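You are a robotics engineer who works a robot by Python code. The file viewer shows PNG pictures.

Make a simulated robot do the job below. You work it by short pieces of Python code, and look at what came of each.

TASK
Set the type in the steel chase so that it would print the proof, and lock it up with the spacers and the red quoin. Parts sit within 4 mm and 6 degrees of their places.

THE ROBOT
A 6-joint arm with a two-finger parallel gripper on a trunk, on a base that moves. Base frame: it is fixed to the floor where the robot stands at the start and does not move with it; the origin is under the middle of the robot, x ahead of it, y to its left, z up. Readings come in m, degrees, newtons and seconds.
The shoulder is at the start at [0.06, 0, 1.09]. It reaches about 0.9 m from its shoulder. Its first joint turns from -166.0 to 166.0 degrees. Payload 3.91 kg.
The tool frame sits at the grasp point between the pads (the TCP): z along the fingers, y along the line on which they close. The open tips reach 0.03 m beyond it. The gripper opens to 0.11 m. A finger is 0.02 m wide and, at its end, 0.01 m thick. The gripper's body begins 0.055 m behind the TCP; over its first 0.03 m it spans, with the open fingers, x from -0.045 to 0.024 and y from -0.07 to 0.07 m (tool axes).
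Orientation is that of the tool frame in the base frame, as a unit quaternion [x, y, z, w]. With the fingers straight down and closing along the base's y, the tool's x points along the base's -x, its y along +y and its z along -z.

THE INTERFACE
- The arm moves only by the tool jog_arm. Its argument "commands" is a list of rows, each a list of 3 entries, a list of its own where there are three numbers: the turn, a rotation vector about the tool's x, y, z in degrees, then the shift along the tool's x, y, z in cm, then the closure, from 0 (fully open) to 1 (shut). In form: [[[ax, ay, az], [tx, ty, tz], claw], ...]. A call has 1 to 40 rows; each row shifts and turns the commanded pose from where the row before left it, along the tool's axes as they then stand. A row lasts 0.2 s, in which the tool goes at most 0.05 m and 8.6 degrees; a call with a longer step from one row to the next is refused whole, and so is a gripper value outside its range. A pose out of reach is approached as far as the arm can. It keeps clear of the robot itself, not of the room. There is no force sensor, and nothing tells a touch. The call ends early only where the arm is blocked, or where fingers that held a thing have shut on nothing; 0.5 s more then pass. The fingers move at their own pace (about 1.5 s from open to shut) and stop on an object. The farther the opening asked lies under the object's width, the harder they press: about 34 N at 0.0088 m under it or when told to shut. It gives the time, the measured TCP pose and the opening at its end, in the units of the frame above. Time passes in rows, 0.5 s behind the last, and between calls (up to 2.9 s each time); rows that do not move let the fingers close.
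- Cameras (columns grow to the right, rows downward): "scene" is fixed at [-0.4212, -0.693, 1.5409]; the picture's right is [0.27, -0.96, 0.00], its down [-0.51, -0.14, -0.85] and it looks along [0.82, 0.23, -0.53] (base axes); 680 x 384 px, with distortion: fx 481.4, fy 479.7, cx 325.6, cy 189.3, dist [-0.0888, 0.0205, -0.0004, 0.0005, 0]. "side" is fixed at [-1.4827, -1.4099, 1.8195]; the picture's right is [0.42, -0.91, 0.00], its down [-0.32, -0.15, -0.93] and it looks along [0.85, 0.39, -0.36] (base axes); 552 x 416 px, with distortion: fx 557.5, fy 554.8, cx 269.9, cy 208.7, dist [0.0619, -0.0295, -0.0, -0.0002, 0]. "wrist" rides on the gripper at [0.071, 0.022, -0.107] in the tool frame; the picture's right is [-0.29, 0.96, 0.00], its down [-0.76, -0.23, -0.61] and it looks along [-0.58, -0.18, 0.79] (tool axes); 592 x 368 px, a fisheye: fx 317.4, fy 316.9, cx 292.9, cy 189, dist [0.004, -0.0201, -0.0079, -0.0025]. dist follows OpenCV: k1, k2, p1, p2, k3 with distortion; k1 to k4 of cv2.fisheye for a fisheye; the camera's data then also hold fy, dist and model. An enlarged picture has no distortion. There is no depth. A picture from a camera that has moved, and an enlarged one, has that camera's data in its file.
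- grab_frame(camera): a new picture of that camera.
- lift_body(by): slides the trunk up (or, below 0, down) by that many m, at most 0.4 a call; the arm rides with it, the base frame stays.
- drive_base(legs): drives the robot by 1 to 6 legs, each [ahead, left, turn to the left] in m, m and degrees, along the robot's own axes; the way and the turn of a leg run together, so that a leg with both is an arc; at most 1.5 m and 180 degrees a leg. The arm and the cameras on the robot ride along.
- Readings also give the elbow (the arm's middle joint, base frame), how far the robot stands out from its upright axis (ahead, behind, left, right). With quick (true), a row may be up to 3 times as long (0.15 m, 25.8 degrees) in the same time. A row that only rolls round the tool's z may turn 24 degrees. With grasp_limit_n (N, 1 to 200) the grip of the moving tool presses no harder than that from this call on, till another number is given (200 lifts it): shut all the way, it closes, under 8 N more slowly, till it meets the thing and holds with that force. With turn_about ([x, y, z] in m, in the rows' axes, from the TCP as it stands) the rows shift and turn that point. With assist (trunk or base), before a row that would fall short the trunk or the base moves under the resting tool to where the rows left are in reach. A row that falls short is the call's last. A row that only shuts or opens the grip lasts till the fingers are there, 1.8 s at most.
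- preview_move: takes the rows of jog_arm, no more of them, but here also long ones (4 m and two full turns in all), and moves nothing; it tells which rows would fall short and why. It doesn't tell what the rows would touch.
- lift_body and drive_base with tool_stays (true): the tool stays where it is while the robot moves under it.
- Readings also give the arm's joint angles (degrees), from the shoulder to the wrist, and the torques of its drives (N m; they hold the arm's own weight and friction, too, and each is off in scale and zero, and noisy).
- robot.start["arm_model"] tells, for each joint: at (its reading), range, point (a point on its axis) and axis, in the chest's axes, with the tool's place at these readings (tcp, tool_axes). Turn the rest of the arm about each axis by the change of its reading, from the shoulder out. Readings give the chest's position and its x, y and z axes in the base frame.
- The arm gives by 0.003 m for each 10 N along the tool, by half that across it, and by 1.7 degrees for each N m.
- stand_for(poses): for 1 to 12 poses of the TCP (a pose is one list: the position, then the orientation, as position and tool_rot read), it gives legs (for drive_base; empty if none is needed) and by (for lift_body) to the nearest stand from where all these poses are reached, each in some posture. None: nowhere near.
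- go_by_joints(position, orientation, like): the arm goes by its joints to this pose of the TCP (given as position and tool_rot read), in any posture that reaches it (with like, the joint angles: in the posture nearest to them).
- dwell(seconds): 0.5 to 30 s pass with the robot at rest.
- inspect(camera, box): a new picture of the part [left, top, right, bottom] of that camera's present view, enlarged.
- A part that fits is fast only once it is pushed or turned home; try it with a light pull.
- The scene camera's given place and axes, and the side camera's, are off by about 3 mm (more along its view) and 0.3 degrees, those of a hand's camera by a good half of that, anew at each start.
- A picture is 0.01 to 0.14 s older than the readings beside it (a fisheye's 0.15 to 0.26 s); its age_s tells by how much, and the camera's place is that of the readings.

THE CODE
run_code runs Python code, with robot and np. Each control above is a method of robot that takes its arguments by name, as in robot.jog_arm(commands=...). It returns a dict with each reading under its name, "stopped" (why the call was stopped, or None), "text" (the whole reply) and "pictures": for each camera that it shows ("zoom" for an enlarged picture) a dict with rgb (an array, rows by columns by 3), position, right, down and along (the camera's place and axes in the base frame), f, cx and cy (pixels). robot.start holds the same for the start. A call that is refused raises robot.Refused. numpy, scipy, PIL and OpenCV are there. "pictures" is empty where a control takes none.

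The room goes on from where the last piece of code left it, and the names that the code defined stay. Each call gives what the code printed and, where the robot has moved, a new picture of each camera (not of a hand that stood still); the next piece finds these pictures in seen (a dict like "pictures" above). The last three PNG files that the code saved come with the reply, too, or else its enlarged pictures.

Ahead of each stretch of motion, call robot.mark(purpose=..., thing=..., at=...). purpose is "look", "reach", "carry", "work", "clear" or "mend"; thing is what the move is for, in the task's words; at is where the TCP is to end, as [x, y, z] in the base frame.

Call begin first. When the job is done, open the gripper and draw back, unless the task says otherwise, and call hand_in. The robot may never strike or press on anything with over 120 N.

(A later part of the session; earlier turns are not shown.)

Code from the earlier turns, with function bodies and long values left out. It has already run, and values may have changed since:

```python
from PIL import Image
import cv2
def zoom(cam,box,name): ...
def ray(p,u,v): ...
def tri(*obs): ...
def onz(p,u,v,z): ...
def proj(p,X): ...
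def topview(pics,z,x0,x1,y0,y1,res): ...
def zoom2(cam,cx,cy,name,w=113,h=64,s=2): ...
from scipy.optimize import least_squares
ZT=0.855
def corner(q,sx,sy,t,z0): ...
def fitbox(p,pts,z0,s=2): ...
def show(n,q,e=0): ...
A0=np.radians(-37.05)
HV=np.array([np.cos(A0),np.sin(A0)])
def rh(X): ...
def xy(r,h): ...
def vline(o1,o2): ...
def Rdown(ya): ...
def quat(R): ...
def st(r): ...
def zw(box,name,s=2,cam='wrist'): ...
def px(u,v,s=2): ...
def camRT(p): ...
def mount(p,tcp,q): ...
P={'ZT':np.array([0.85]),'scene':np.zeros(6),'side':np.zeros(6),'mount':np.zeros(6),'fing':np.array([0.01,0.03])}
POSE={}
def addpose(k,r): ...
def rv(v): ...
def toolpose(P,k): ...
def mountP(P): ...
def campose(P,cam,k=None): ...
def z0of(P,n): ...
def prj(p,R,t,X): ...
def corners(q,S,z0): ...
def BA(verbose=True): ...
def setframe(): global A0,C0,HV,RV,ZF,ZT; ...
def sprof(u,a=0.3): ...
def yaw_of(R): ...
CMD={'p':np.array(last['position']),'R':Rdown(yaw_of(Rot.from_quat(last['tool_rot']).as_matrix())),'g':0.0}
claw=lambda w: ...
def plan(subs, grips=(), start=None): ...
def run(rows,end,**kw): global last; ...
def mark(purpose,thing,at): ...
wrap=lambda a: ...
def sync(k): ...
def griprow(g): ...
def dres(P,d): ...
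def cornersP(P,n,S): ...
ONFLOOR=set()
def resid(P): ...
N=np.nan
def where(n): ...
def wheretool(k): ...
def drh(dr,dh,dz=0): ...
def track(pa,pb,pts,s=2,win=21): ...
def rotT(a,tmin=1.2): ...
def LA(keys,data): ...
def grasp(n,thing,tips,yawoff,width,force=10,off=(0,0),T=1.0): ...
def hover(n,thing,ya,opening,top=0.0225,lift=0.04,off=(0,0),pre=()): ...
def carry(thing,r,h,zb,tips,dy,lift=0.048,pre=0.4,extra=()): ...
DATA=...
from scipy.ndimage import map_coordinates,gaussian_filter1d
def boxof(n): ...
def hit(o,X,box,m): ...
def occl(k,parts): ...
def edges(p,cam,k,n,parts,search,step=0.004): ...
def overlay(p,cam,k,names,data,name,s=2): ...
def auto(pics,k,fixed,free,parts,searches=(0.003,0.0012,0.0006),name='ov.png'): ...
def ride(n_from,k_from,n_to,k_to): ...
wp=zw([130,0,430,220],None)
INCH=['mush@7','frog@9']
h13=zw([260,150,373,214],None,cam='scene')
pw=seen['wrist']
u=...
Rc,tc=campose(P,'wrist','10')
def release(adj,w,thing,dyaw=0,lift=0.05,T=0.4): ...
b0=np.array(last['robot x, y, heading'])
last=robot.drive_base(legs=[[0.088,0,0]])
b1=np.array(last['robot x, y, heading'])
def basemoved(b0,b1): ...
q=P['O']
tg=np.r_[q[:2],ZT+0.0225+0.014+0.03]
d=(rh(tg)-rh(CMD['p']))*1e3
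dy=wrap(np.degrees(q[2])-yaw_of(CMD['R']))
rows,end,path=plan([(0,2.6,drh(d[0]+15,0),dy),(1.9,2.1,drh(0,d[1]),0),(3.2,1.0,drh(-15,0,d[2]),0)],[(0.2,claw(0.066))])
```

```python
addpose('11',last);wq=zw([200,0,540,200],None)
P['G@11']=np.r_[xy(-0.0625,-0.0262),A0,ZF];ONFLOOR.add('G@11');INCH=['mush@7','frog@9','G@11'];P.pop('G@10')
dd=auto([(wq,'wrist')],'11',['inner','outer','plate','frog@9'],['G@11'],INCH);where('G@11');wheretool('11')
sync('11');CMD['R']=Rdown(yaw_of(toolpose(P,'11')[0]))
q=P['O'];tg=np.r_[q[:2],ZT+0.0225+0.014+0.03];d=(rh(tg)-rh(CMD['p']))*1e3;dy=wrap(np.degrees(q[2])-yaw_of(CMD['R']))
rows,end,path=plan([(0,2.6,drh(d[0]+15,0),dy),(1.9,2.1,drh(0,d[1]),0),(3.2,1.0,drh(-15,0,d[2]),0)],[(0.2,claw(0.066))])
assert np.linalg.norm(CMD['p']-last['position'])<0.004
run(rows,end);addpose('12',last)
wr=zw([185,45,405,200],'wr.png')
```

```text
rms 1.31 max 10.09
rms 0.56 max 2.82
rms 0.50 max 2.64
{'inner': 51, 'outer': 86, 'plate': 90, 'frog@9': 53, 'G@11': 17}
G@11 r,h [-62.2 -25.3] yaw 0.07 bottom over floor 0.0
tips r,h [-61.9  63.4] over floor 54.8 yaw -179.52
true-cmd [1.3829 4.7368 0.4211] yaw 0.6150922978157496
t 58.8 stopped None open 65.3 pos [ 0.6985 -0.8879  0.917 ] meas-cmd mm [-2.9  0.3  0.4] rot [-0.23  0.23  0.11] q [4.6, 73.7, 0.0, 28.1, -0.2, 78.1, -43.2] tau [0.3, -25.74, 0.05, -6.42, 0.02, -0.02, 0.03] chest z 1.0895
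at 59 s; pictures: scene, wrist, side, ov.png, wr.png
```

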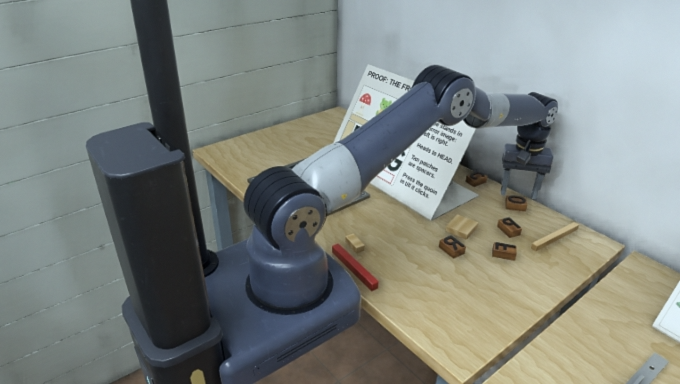

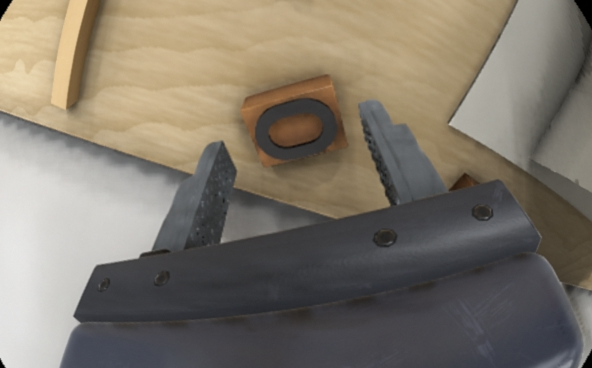

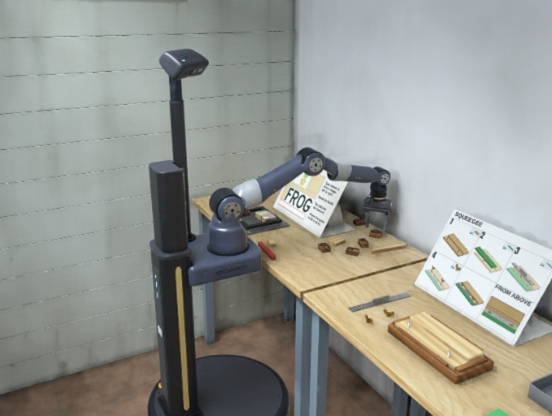

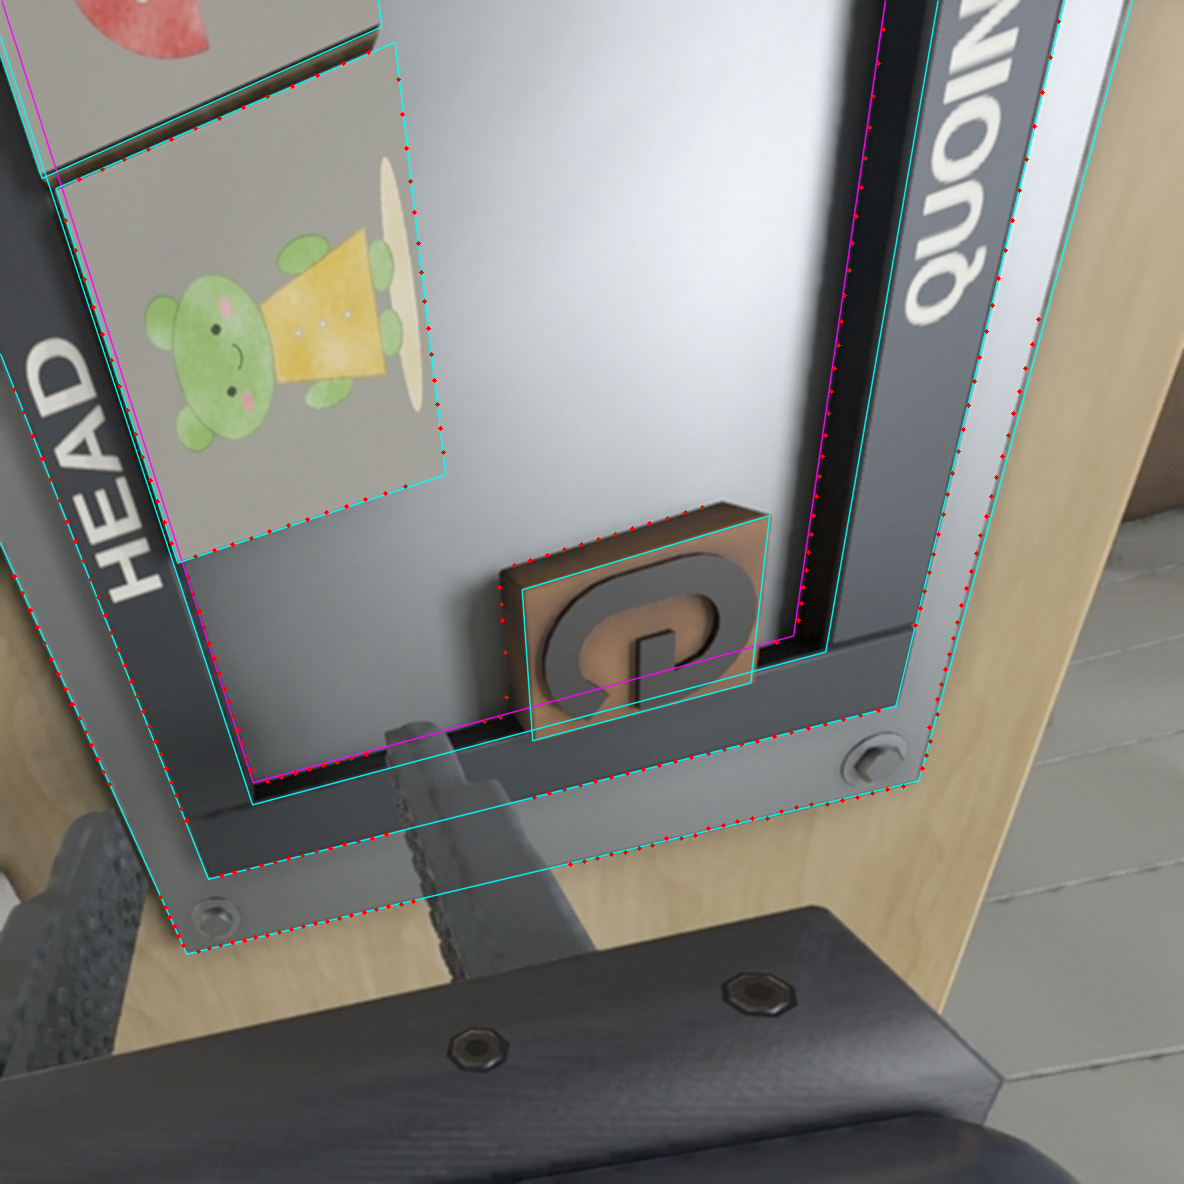

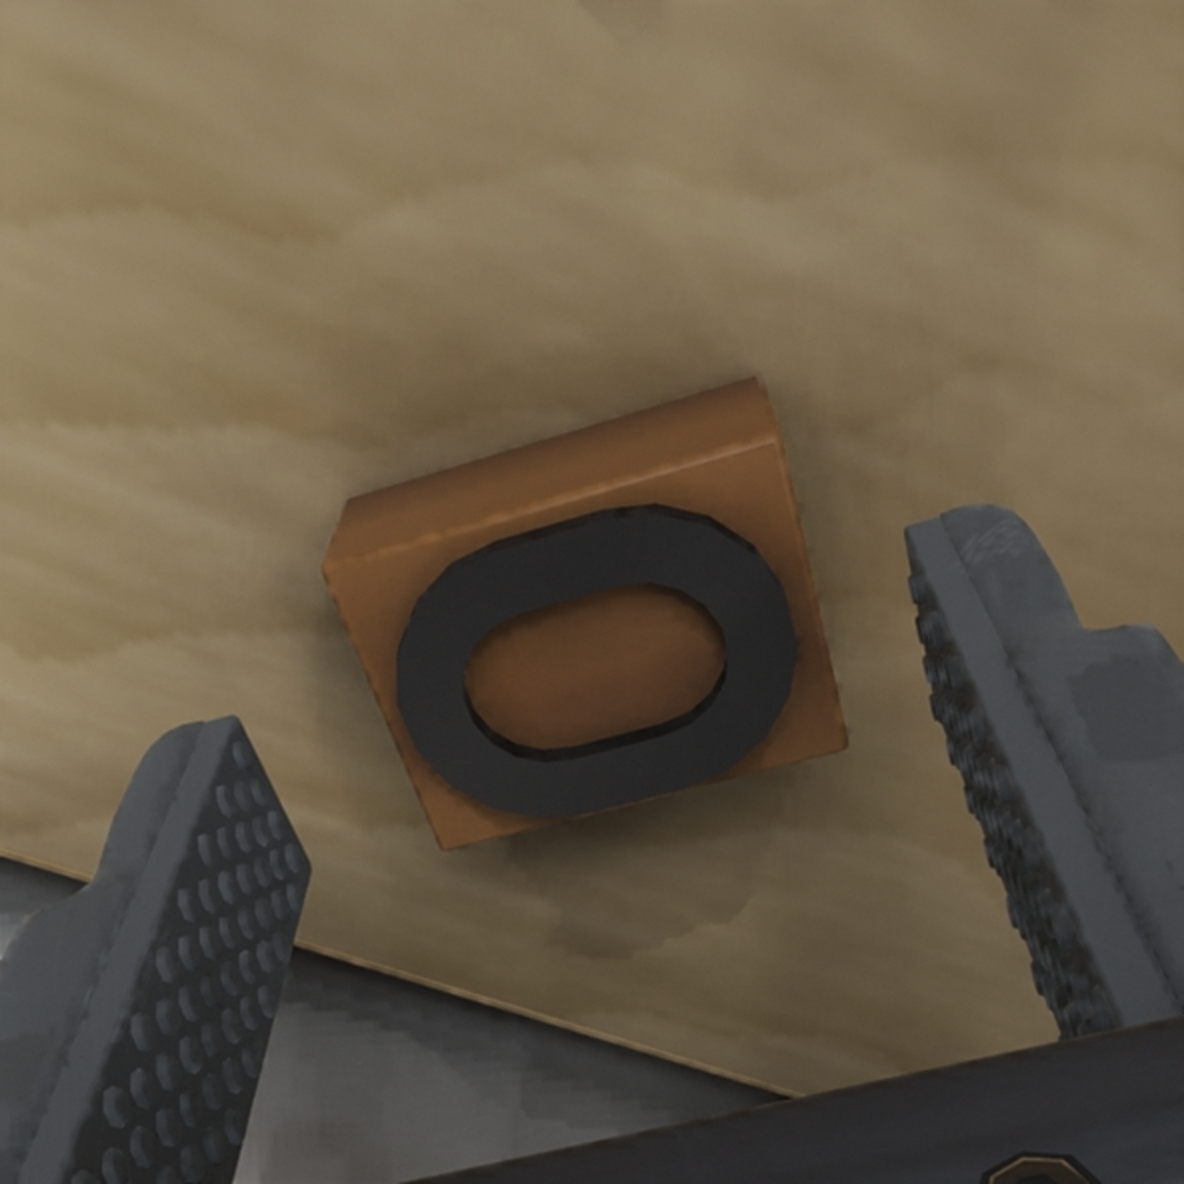

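```python
def flip(n):
    P[n][2]-=np.pi
    for i,d in enumerate(DATA):
        if d[3]==n:DATA[i]=(*d[:4],[(-a,-b,*r) for a,b,*r in d[4]],d[5])
flip('O')
LA(['pose_12'],[(wr,'wrist','12','O',[(1,1,1,321,567),(1,-1,1,780,437),(-1,-1,1,849,747),(-1,1,1,441,853),(1,1,0,347,500),(1,-1,0,762,374)],2)])
print(dres(P,DATA[-1]));sync('12')
grasp('O','letter O',0.0045,180,0.0494)
tg=np.r_[xy(-0.0245,-0.0262),ZF+0.026+0.0045+0.03];d=(rh(tg)-rh(CMD['p']))*1e3;dy=wrap(np.degrees(A0)+180-yaw_of(CMD['R']))
rows,end,path=plan([(0,1.0,drh(0,0,50),0),(0.4,0.8,drh(12,0),0),(0.5,2.5,drh(0,d[1]),0),(1.9,2.7,drh(d[0]-12,0),dy),(4.2,0.6,drh(0,0,d[2]-50),0)])
pv=robot.preview_move(commands=rows)['text'];assert pv.startswith('every row'),pv
assert all(p[1]<0.1 for p in path if p[0]<0.39)
mark('carry','letter O',tg-[0,0,0.026]);run(rows,end);addpose('13',last)
ws=zw([130,0,430,220],'ws.png')
```

```text
rms 1.10 max 2.97
[ 0.0047  1.7357  0.8377 -0.9342  0.1413 -1.0158 -1.1683 -2.9657 -1.2136  0.9177  1.1282  1.4693]
true-cmd [-3.0964  0.0461  0.2132] yaw 0.09646262126310035
t 62.2 stopped None open 49.6 pos [ 0.7031 -0.888   0.8842] meas-cmd mm [ 1.7  0.2 -0.4] rot [ 0.    0.   -0.35] q [4.4, 77.2, 0.0, 26.7, 0.0, 76.2, -42.6] tau [0.48, -26.14, 0.1, -6.64, -0.03, 0.01, 0.05] chest z 1.0895
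Traceback (most recent call last):
  File "code37", line 11, in <module>
    rows,end,path=plan([(0,1.0,drh(0,0,50),0),(0.4,0.8,drh(12,0),0),(0.5,2.5,drh(0,d[1]),0),(1.9,2.7,drh(d[0]-12,0),dy),(4.2,0.6,drh(0,0,d[2]-50),0)])
                  ~~~~^^^^^^^^^^^^^^^^^^^^^^^^^^^^^^^^^^^^^^^^^^^^^^^^^^^^^^^^^^^^^^^^^^^^^^^^^^^^^^^^^^^^^^^^^^^^^^^^^^^^^^^^^^^^^^^^^^^^^^^^^^^^^^^^
  File "code18", line 27, in plan
    assert max(np.linalg.norm(r[0]) for r in rows)<=8.6 and max(np.linalg.norm(r[1]) for r in rows)<=5,(max(np.linalg.norm(r[0]) for r in rows),max(np.linalg.norm(r[1]) for r in rows))
           ^^^^^^^^^^^^^^^^^^^^^^^^^^^^^^^^^^^^^^^^^^^^^^^^^^^^^^^^^^^^^^^^^^^^^^^^^^^^^^^^^^^^^^^^^^^
AssertionError: (np.float64(4.703560252814175), np.float64(5.533184412850075))
at 62 s; pictures: scene, wrist, side
```

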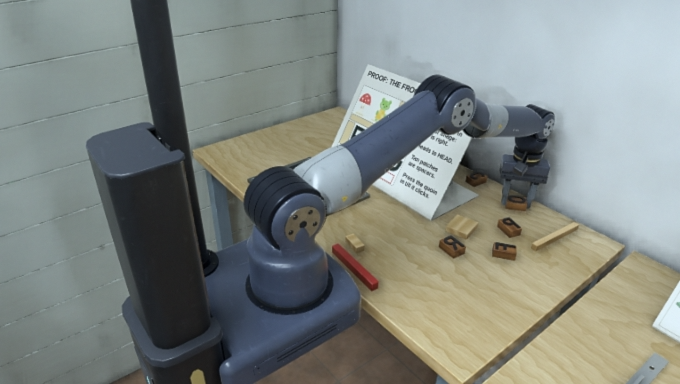

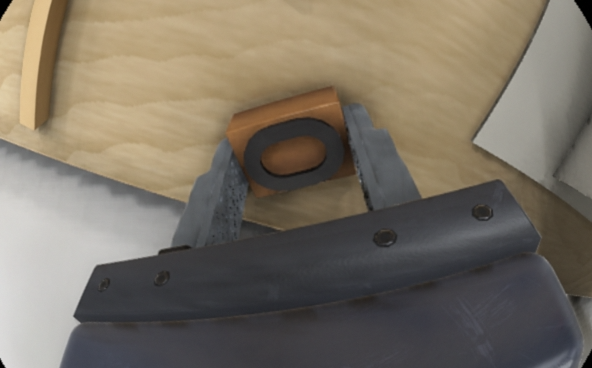

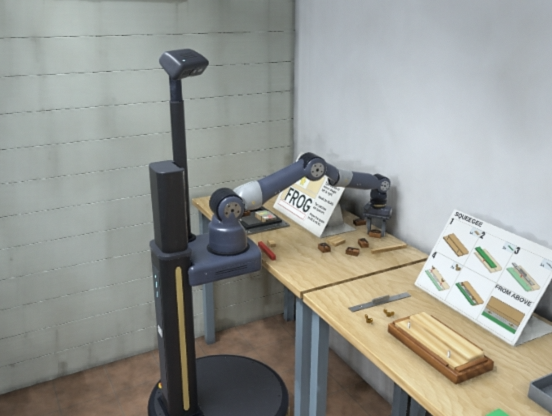

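```python
_plan=plan
def plan(subs,grips=(),start=None):
    for k in np.arange(1,2,0.03):
        try:return _plan([(a*k,b*k,c,d) for a,b,c,d in subs],[(t*k,g) for t,g in grips],start)
        except AssertionError:pass
    raise RuntimeError('too fast')
CMD['p']=CMD['p']+[0.0017,0,0]
tg=np.r_[xy(-0.0245,-0.0262),ZF+0.026+0.0045+0.03];d=(rh(tg)-rh(CMD['p']))*1e3;dy=wrap(np.degrees(A0)+180-yaw_of(CMD['R']))
rows,end,path=plan([(0,1.0,drh(0,0,50),0),(0.4,0.8,drh(12,0),0),(0.5,2.3,drh(0,d[1]),0),(2.0,2.5,drh(d[0]-12,0),dy),(4.0,0.6,drh(0,0,d[2]-50),0)])
pv=robot.preview_move(commands=rows)['text'];assert pv.startswith('every row'),pv
assert all(p[1]<0.1 for p in path if p[0]<0.39)
mark('carry','letter O',tg-[0,0,0.026]);run(rows,end);addpose('13',last)
ws=zw([130,0,430,220],'ws.png')
```

```text
t 68.0 stopped None open 49.6 pos [ 0.6329 -0.3033  0.9228] meas-cmd mm [2.4 2.  0.7] rot [ 0.1   0.05 -0.17] q [-55.2, 42.5, 0.0, 90.7, 0.3, 46.8, -35.0] tau [1.15, -17.52, 0.2, -4.71, -0.02, 0.16, -0.04] chest z 1.091
at 68 s; pictures: scene, wrist, side, ws.png
```

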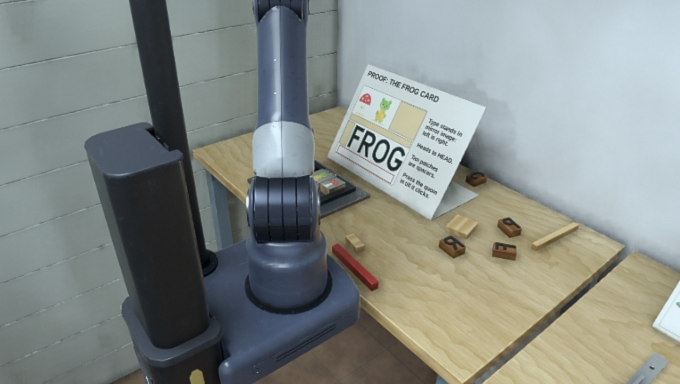

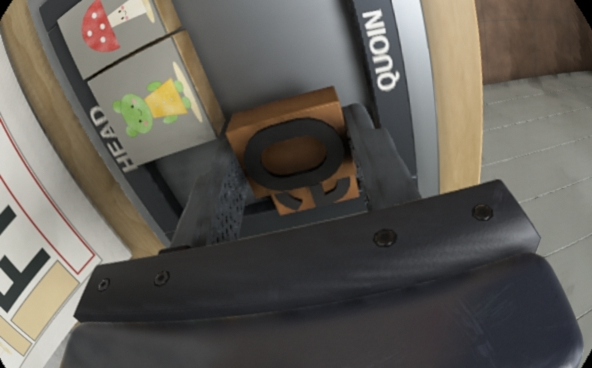

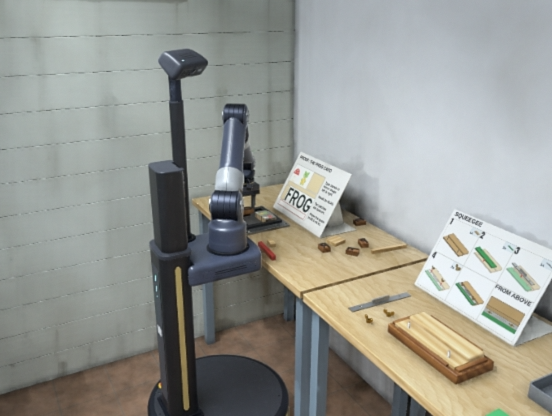

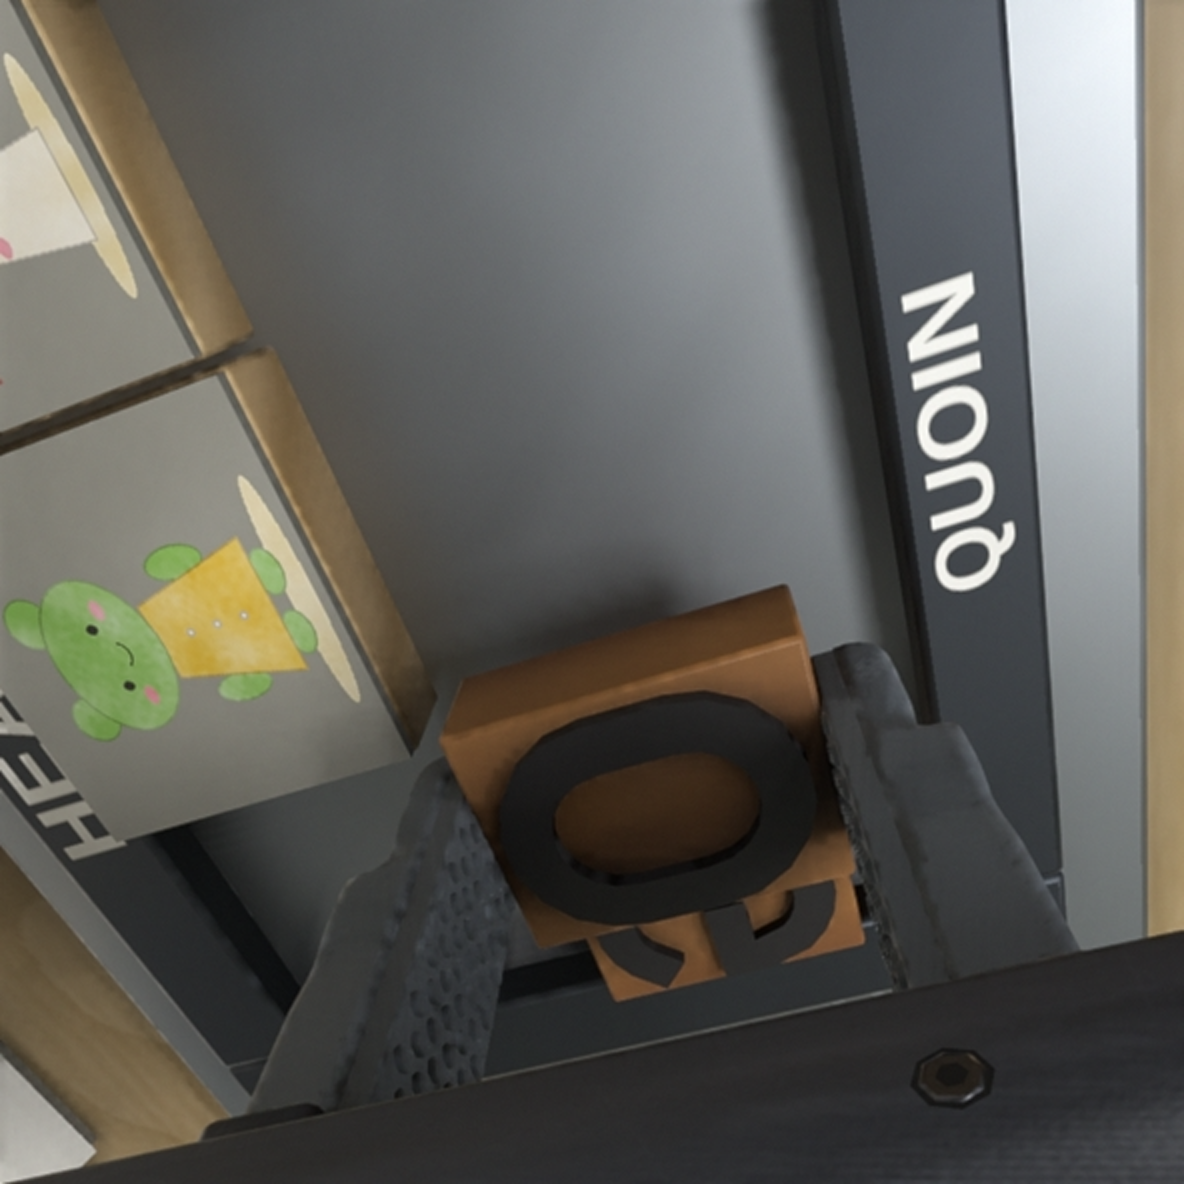

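```python
def heldfit(n,k,p,pts,yawoff=180):
    R,t=toolpose(P,k);nm=n+'@'+k;d=(p,'wrist',k,nm,pts,2)
    def setq(x):
        X=t+R@[x[0],x[1],x[2]+0.03];P[nm]=np.r_[X[:2],np.radians(yaw_of(R)-yawoff)+x[3],X[2]]
    def f(x): setq(x);return np.r_[dres(P,d),x[1]/0.0001,x[3]/0.002]
    r=least_squares(f,[0,0,0.005,0],x_scale='jac');setq(r.x);print('in hand x,y,depth,yaw',r.x*1e3,'res max %.1f'%np.abs(r.fun).max());where(nm)
Opts=[(1,1,1,440,740),(1,-1,1,804,636),(-1,1,1,537,949),(1,1,0,464,680),(1,-1,0,787,583)]
heldfit('O','13',ws,Opts)
dd=auto([(ws,'wrist')],'13',['inner','outer','plate']+INCH,[],INCH+['O@13'],name=None)
heldfit('O','13',ws,Opts);wheretool('13');print(rh(CMD['p'])*1e3)
overlay(ws,'wrist','13',['inner','outer']+INCH+['O@13'],dd,'ov.png')
```

```text
in hand x,y,depth,yaw [0.8542 0.0161 4.1878 0.6411] res max 2.3
O@13 r,h [-26.7 -25.6] yaw -0.14 bottom over floor 27.0
rms 1.88 max 7.94
rms 0.56 max 2.90
rms 0.37 max 1.77
{'inner': 29, 'outer': 50, 'plate': 31, 'mush@7': 9, 'frog@9': 31, 'G@11': 3}
in hand x,y,depth,yaw [0.846  0.0019 4.2012 0.421 ] res max 2.1
O@13 r,h [-25.5 -26.1] yaw -0.12 bottom over floor 26.5
tips r,h [-26.3 -26.1] over floor 30.7 yaw 179.85
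[-24.5    -26.2    922.1494]
at 68 s; pictures: ov.png
```

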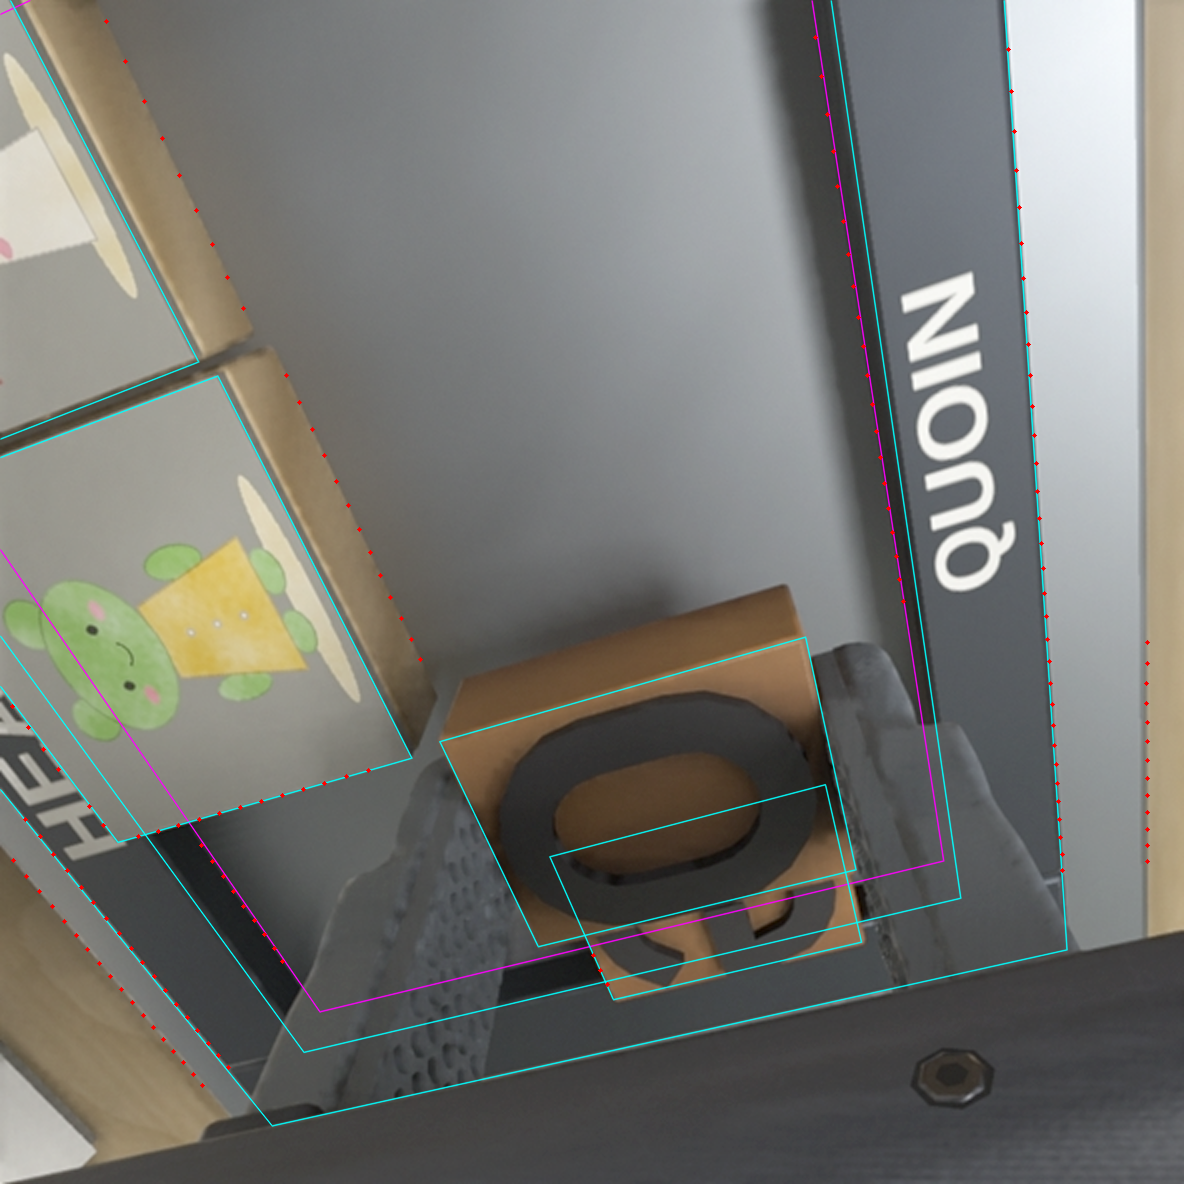

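```python
KN=[13]
def newpose():
    KN[0]+=1;k=str(KN[0]);addpose(k,last);return k
def lower_check(n,k0,subs,box=(130,0,430,220)):
    rows,end,_=plan(subs);run(rows,end);assert last['stopped'] is None
    k=newpose();p=zw(box,None);nm=n+'@'+k
    ride(n+'@'+k0,k0,nm,k)
    dd=auto([(p,'wrist')],k,['inner','outer','plate']+INCH,[],INCH+[nm],name=None)
    ride(n+'@'+k0,k0,nm,k);where(nm);wheretool(k)
    overlay(p,'wrist',k,['inner','outer']+INCH+[nm],dd,'ov.png')
    return nm,k,p
def finish(nm,r,h,w,thing,lift=0):
    q=P[nm];c=rh(q[:2])*1e3;zb=(q[3]-ZF)*1e3;adj=(r-c[0],h-c[1],0.4-zb);print('adj',adj)
    assert abs(adj[0])<2.5 and abs(adj[1])<2 and abs(adj[2])<3.5
    release(adj,w,thing,-wrap(np.degrees(q[2]-A0)),lift)
    P[nm]=np.r_[xy(r/1e3,h/1e3),A0,ZF];ONFLOOR.add(nm);INCH.append(nm)
nm,k,_=lower_check('O','13',[(0,0.4,drh(1.5,0),0.1),(0,1.2,drh(0,0,-25.2),0),(0.9,0.5,drh(-1.8,0),0)])
finish(nm,-26.2,-26.2,0.0535,'letter O')
hover('R','letter R',wrap(np.degrees(P['R'][2])-yaw_of(CMD['R'])),0.066,lift=0.045);k=newpose();print(k)
wt=zw([185,45,405,200],'wt.png')
```

```text
t 69.7 stopped None open 49.6 pos [ 0.6312 -0.3045  0.8976] meas-cmd mm [0.5 0.5 0.7] rot [ 0.1   0.05 -0.27] q [-55.1, 45.3, 0.0, 91.0, 0.3, 43.6, -35.1] tau [0.89, -16.97, 0.0, -4.45, -0.02, 0.13, -0.01] chest z 1.091
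rms 0.45 max 4.49
rms 0.34 max 1.38
rms 0.34 max 1.37
{'inner': 27, 'outer': 36, 'plate': 7, 'mush@7': 8, 'frog@9': 26, 'G@11': 3}
O@14 r,h [-24.1 -26.4] yaw -0.15 bottom over floor 2.7
tips r,h [-25.  -26.4] over floor 6.9 yaw 179.83
adj (np.float64(-2.0854998232078152), np.float64(0.24979173139551492), np.float64(-2.2694161019089614))
t 71.1 stopped None open 53.6 pos [ 0.6339 -0.3027  0.8966] meas-cmd mm [1.8 0.8 1.9] rot [0.1  0.31 0.09] q [-55.3, 45.8, 0.0, 90.5, 0.2, 43.9, -35.3] tau [0.65, -17.5, 0.02, -4.24, 0.0, 0.04, 0.01] chest z 1.091
t 75.7 stopped None open 65.4 pos [ 0.4744 -0.7345  0.9191] meas-cmd mm [0.  1.4 2.5] rot [ 0.15  0.06 -0.02] q [10.1, 37.7, 0.0, 101.0, 0.2, 41.4, -3.8] tau [0.62, -15.69, -0.03, -3.8, 0.02, 0.16, -0.02] chest z 1.0901
15
at 76 s; pictures: scene, wrist, side, ov.png, wt.png
```

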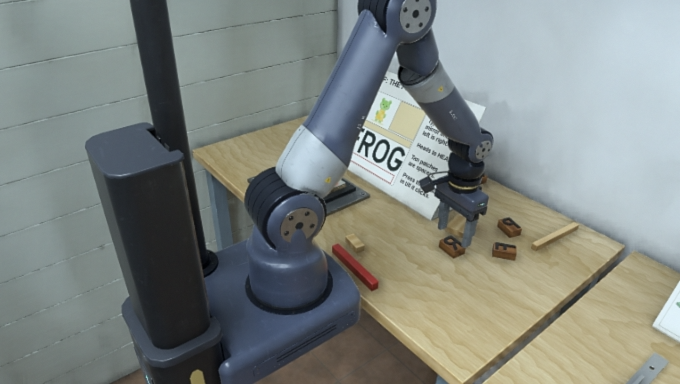

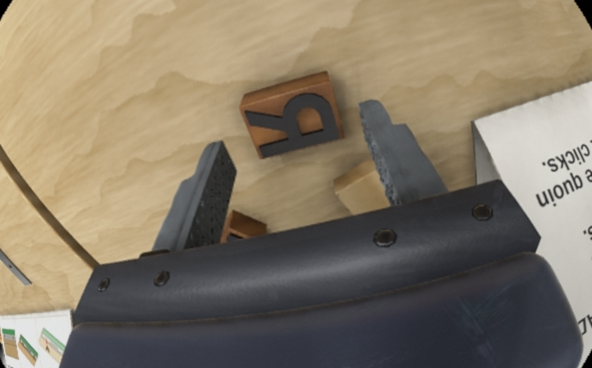

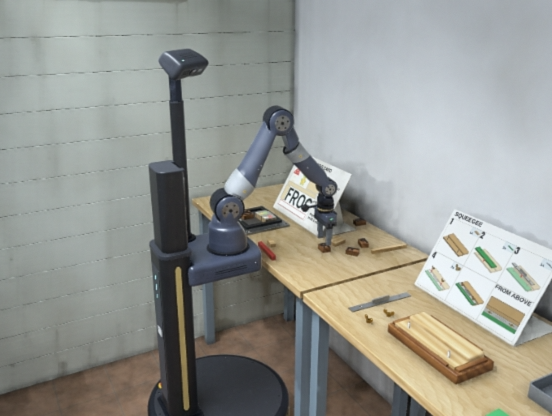

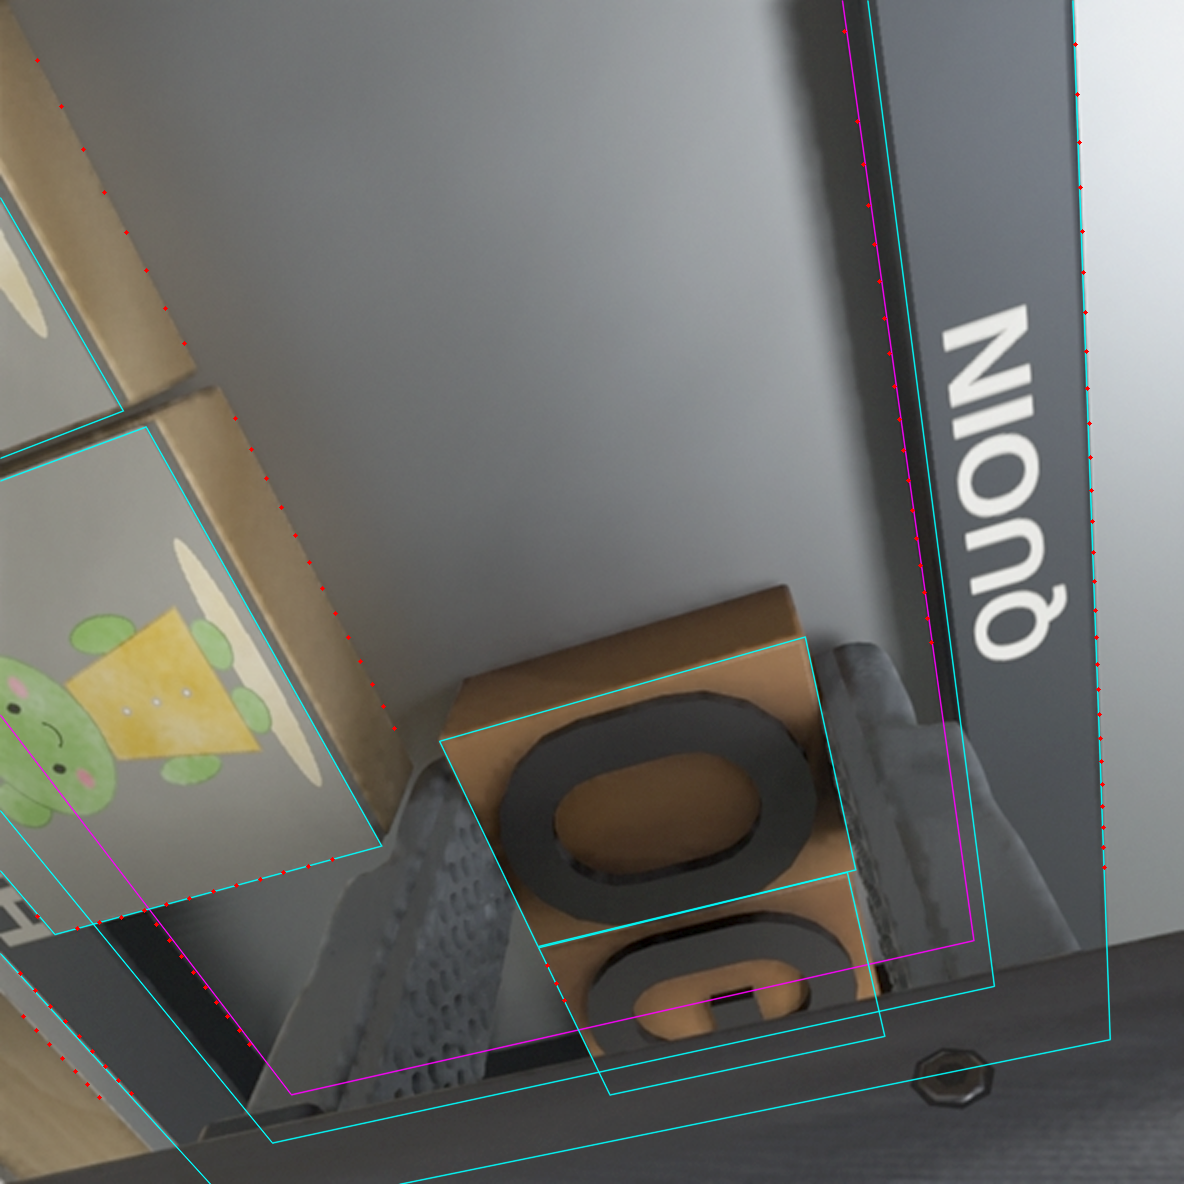

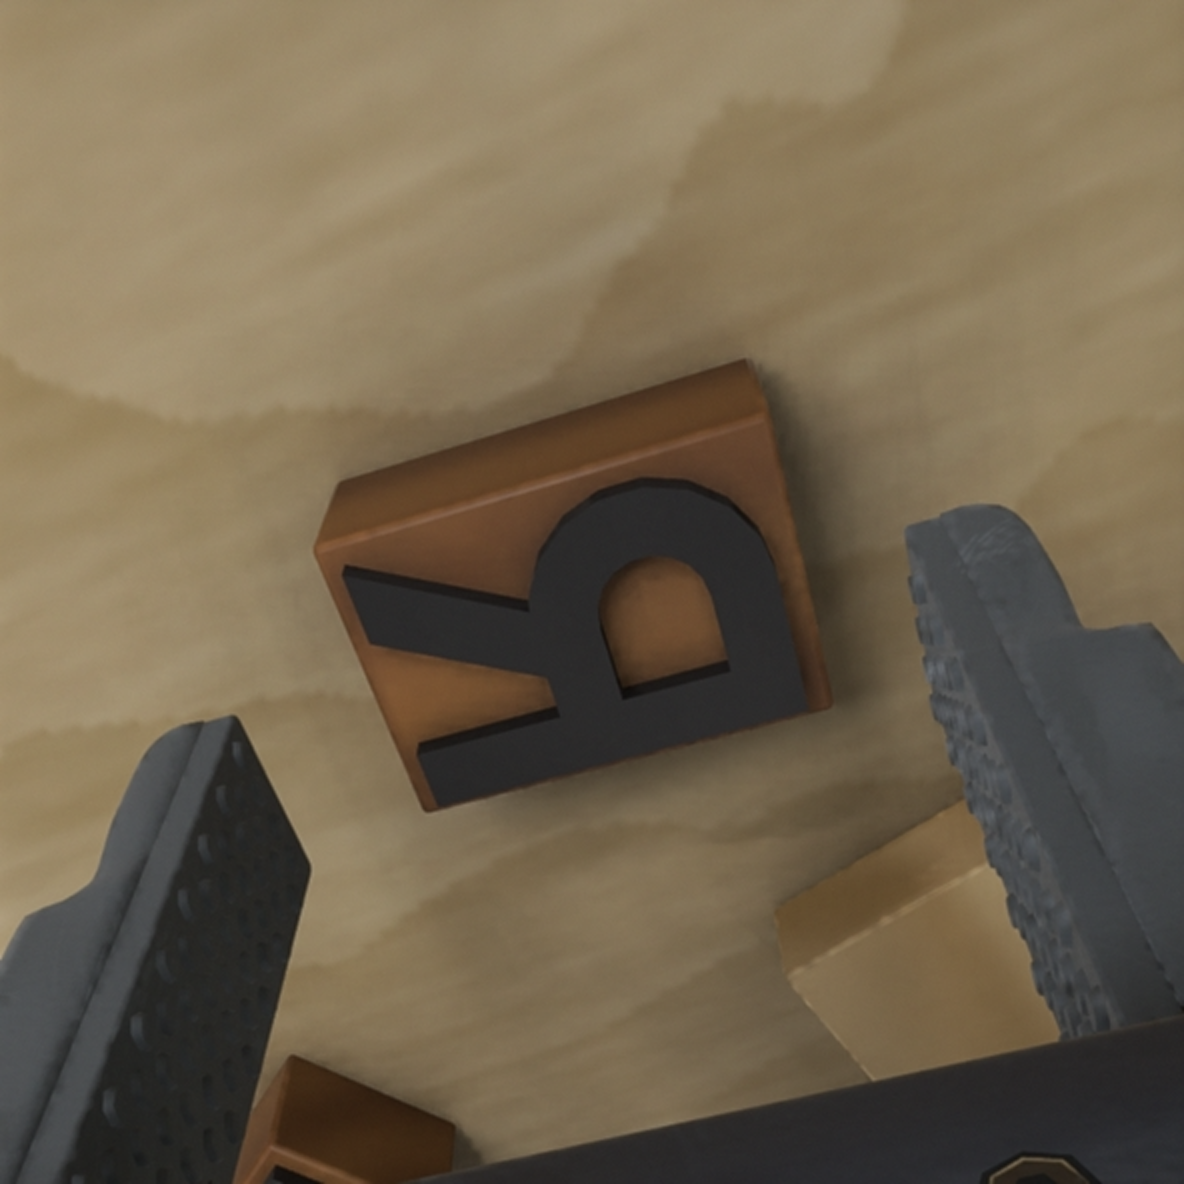

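```python
LA(['pose_15'],[(wt,'wrist','15','R',[(-1,-1,1,313,548),(-1,1,1,768,412),(1,1,1,834,706),(1,-1,1,425,814),(-1,-1,0,337,483),(-1,1,0,751,357)],2),
(wt,'wrist','15','F',[(-1,1,0,291,1054),(1,1,0,456,1124)],2),(wt,'wrist','15','square',[(1,-1,1,786,978)],2)])
sync('15')
grasp('R','letter R',0.0045,0,0.0494)
carry('letter R',11.0,-26.2,26,4.5,wrap(np.degrees(A0)-yaw_of(CMD['R'])));k=newpose();print(k)
wu=zw([170,0,500,220],'wu.png')
```

```text
rms 0.73 max 2.23
true-cmd [0.0115 0.7422 2.6395] yaw -0.09389661899081148
t 78.3 stopped None open 49.5 pos [ 0.4759 -0.7355  0.8837] meas-cmd mm [ 1.5  0.4 -0.9] rot [-0.06  0.15 -0.13] q [9.8, 42.7, 0.0, 101.4, -0.2, 35.9, -3.2] tau [0.39, -15.22, -0.06, -3.82, -0.02, 0.12, 0.06] chest z 1.0901
t 82.9 stopped None open 49.5 pos [ 0.6118 -0.3335  0.9206] meas-cmd mm [ 2.7  0.1 -1.5] rot [ 0.    0.26 -0.43] q [-52.3, 39.6, 0.0, 96.5, 0.0, 44.0, 142.5] tau [0.92, -16.42, 0.13, -3.98, -0.04, 0.04, -0.04] chest z 1.091
16
at 83 s; pictures: scene, wrist, side, wu.png
```

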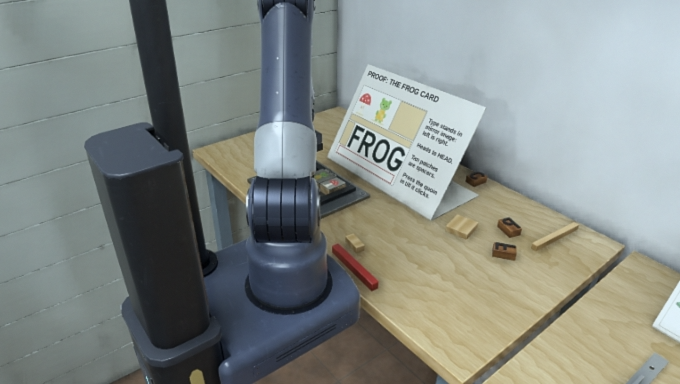

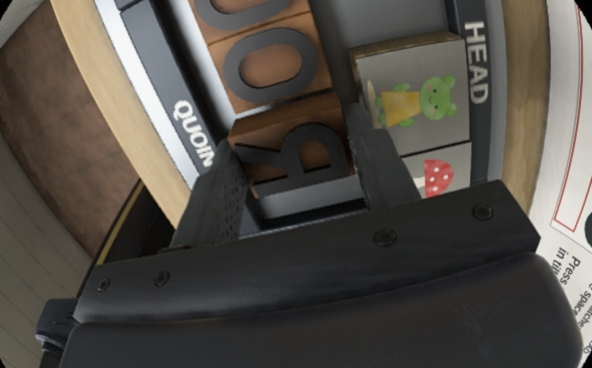

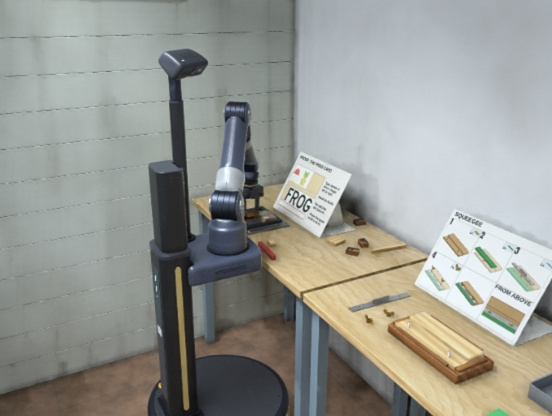

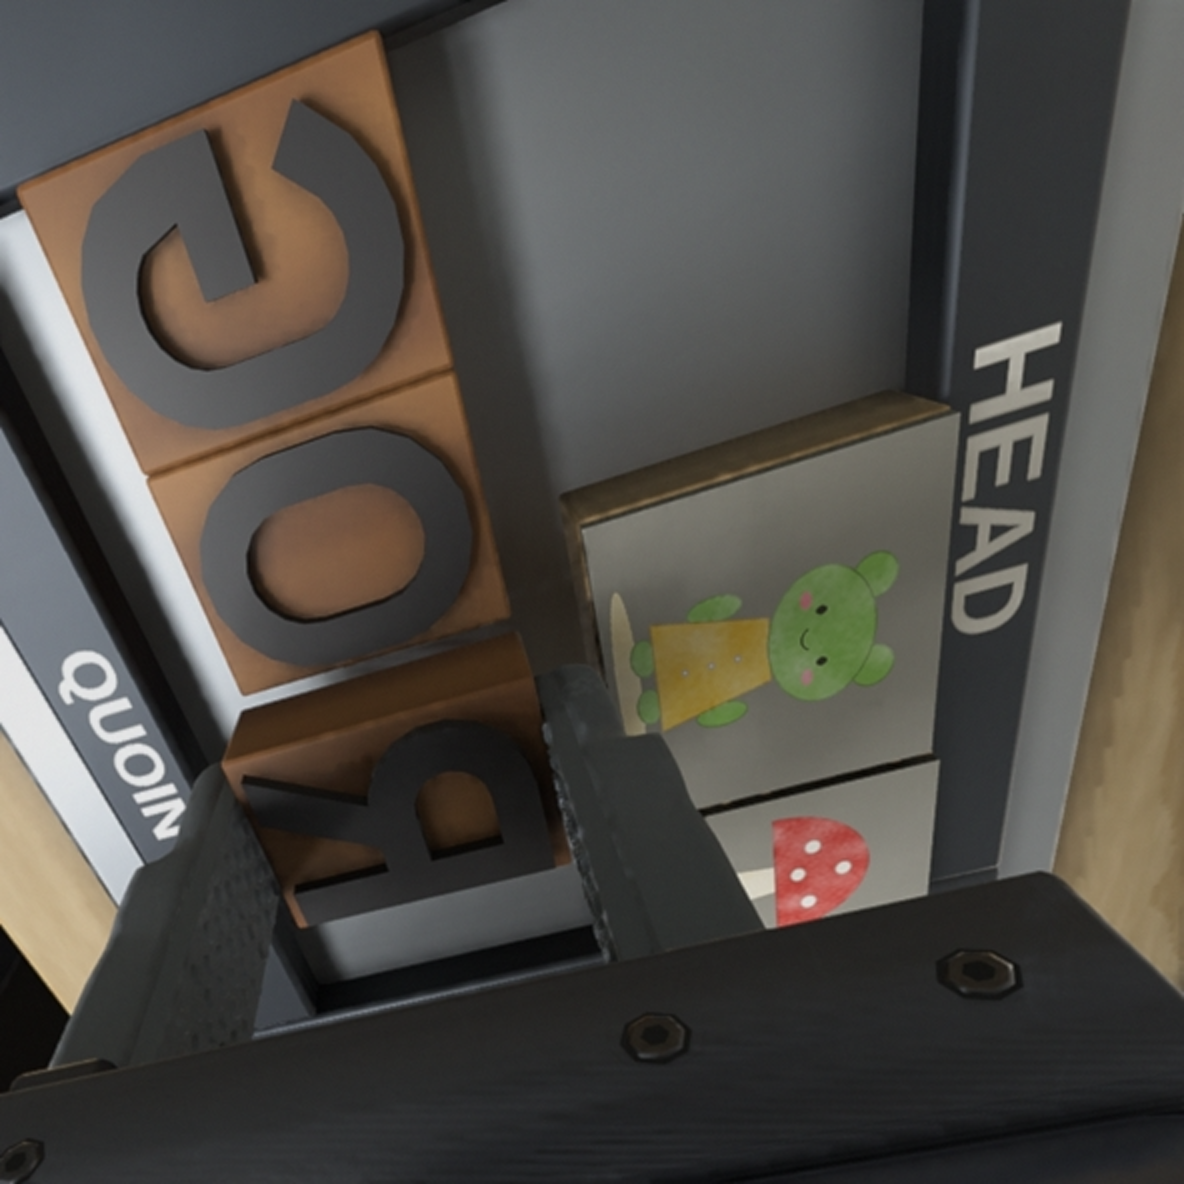

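```python
for n in list(P):
    if '@' in n and not any(d[3]==n for d in DATA) and n not in INCH: P.pop(n);ONFLOOR.discard(n)
DATA+=[(wu,'wrist','16','G@11',[(-1,-1,1,17,189),(-1,1,1,379,29),(1,1,1,453,367),(1,-1,1,144,474)],2),
(wu,'wrist','16','O@14',[(-1,-1,1,147,480),(-1,1,1,455,371),(1,1,1,511,617),(1,-1,1,244,696)],2),
(wu,'wrist','16','frog@9',[(-1,-1,1,583,528),(-1,1,1,960,413),(1,1,1,933,754),(-1,-1,0,560,496)],2),
(wu,'wrist','16','mush@7',[(-1,1,1,938,760)],2),
(wu,'wrist','16','inner',[(1,-1,0,317,986),(1,N,0,590,926),(N,1,0,922,10),(N,1,0,906,385),(N,-1,0,0,283),(N,-1,0,210,745),(-1,N,0,390,51),(-1,N,0,505,2)],2),
(wu,'wrist','16','outer',[(N,1,1,1130,5),(N,1,1,1000,865),(N,-1,1,0,627),(N,-1,1,145,866)],2)]
c0=rh(CMD['p']);BA(False);setframe();print('frame shift',(rh(CMD['p'])-c0)*1e3,ZT,ZF)
for d in DATA[-6:]:print(d[3],dres(P,d))
for n in INCH:where(n)
[show(n,P[n]) for n in('inner','mush','frog','G','O','R','F','small','square','long','quoin')];print(P['mount'])
heldfit('R','16',wu,[(-1,-1,1,222,762),(-1,1,1,532,673),(1,-1,1,300,928),(-1,-1,0,241,713),(-1,1,0,518,631)],0);wheretool('16');print(rh(CMD['p'])*1e3)
```

```text
frame shift [ 0.2788 -0.1579  0.    ] 0.8499967707168012 0.8616049790990036
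G@11 [ 0.1669 -0.8526 -0.5599  1.4157  0.3689 -1.2489  0.0621  0.4693]
O@14 [ 0.3122  0.2388  0.1058 -0.0341  0.0527 -0.2701 -0.536   0.0455]
frog@9 [-0.0522  1.0074  0.7616 -0.0884 -0.9068 -0.9476  0.0325 -0.8375]
mush@7 [ 1.0849 -0.6087]
inner [ 0.7764 -0.5219 -0.6757  0.     -0.259   0.      1.1012  0.     14.8007  0.      5.4191  0.      1.0625  0.      0.9934  0.    ]
outer [-1.1004  0.      0.0159  0.     -1.0549  0.      0.5822  0.    ]
mush@7 r,h [60.3 41.8] yaw 0.42 bottom over floor 0.0
frog@9 r,h [10.2 40.2] yaw 0.02 bottom over floor 0.0
G@11 r,h [-62.6 -25.7] yaw 0.02 bottom over floor 0.0
O@14 r,h [-25.5 -25.5] yaw 0.19 bottom over floor 0.0
inner   x 0.6369 y -0.3405 head -37.2  w 161.3 l 139.5 h 12.6  err 0.00
mush    x 0.5527 y -0.5333 head -88.4  w 39.7 l 55.5 h 22.4  err 0.00
frog    x 0.2771 y -0.7673 head -172.5  w 57.6 l 55.4 h 22.6  err 0.00
G       x 0.4138 y -0.8133 head 156.6  w 35.4 l 49.4 h 19.6  err 0.00
O       x 0.7016 y -0.8881 head -88.9  w 37.1 l 49.3 h 19.6  err 0.00
R       x 0.4744 y -0.7358 head 46.3  w 34.4 l 49.4 h 19.4  err 0.00
F       x 0.4882 y -0.8511 head 88.5  w 28.5 l 49.5 h 18.9  err 0.00
small   x 0.4322 y -0.5194 head 43.4  w 21.4 l 49.5 h 15.0  err 0.00
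square  x 0.5631 y -0.7545 head -23.2  w 55.2 l 61.6 h 14.8  err 0.00
long    x 0.5819 y -0.9740 head 46.5  w 158.8 l 13.6 h 15.1  err 0.00
quoin   x 0.3515 y -0.5360 head -42.1  w 149.0 l 16.9 h 19.7  err 0.00
[ 0.0008  0.0008 -0.0015 -0.0008  0.0001  0.0036]
in hand x,y,depth,yaw [-0.5998  0.0399  3.7639  1.4085] res max 3.0
R@16 r,h [ 10.5 -25. ] yaw 0.0 bottom over floor 25.5
tips r,h [  9.9 -25. ] over floor 29.3 yaw -0.08
[ 11.2788 -26.3579 922.1494]
at 83 s; pictures: none, as the robot has not moved
```

```python
d=DATA[-2];DATA[-2]=(*d[:4],[q for q in d[4] if not (np.isnan(q[0]) and q[1]==-1)],2)
nm,k,_=lower_check('R','16',[(0,0.4,drh(1.3,-1.0),0.0),(0,1.2,drh(0,0,-24.4),0),(0.9,0.5,drh(-1.8,0),0)],box=(170,0,500,220))
finish(nm,10.1,-26.0,0.0615,'letter R');k=newpose()
wv=zw([170,0,500,220],None)
P['frog@b']=P['frog@9'].copy();P['frog@b'][:2]+=HV*0.0012;ONFLOOR.add('frog@b');INCH[1]='frog@b'
dd=auto([(wv,'wrist')],k,['inner','outer','plate','mush@7','G@11'],['frog@b','O@14',nm],INCH,searches=(0.0015,0.001,0.0006))
for n in INCH:where(n)
wheretool(k)
```

```text
t 84.6 stopped None open 49.5 pos [ 0.6091 -0.3312  0.8958] meas-cmd mm [ 0.5  1.4 -1.9] rot [-0.15  0.31 -0.33] q [-52.5, 42.9, 0.0, 96.9, -0.1, 40.4, 142.7] tau [-0.07, -16.33, -0.02, -5.0, 0.07, -0.3, 0.1] chest z 1.091
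rms 1.94 max 10.72
rms 0.45 max 2.78
rms 0.40 max 1.94
{'inner': 22, 'outer': 19, 'plate': 6, 'frog@9': 28, 'G@11': 13, 'O@14': 9}
R@17 r,h [ 11.  -26.4] yaw -0.19 bottom over floor 0.5
tips r,h [ 10.3 -26.4] over floor 4.3 yaw -0.27
adj (np.float64(-0.8828053972883882), np.float64(0.4243998195101497), np.float64(-0.10359336594330004))
t 85.7 stopped None open 61.4 pos [ 0.6097 -0.3302  0.8956] meas-cmd mm [ 0.2  1.9 -2. ] rot [-0.21 -0.1  -0.21] q [-52.6, 42.8, 0.0, 97.0, -0.1, 40.2, 142.6] tau [1.88, -15.25, 0.15, -4.42, -0.32, -0.17, -0.01] chest z 1.091
rms 0.57 max 4.62
rms 0.46 max 2.66
rms 0.45 max 2.55
{'inner': 27, 'outer': 18, 'plate': 5, 'G@11': 27, 'frog@b': 29}
mush@7 r,h [60.3 41.8] yaw 0.42 bottom over floor 0.0
frog@b r,h [10.1 42. ] yaw 0.23 bottom over floor 0.0
G@11 r,h [-62.6 -25.7] yaw 0.02 bottom over floor 0.0
O@14 r,h [-227.1  -25.6] yaw -0.0 bottom over floor 0.0
R@17 r,h [-240.4  -24.1] yaw -0.47 bottom over floor 0.0
tips r,h [  8.9 -26.7] over floor 5.0 yaw -0.0
at 86 s; pictures: scene, wrist, side, ov.png
```

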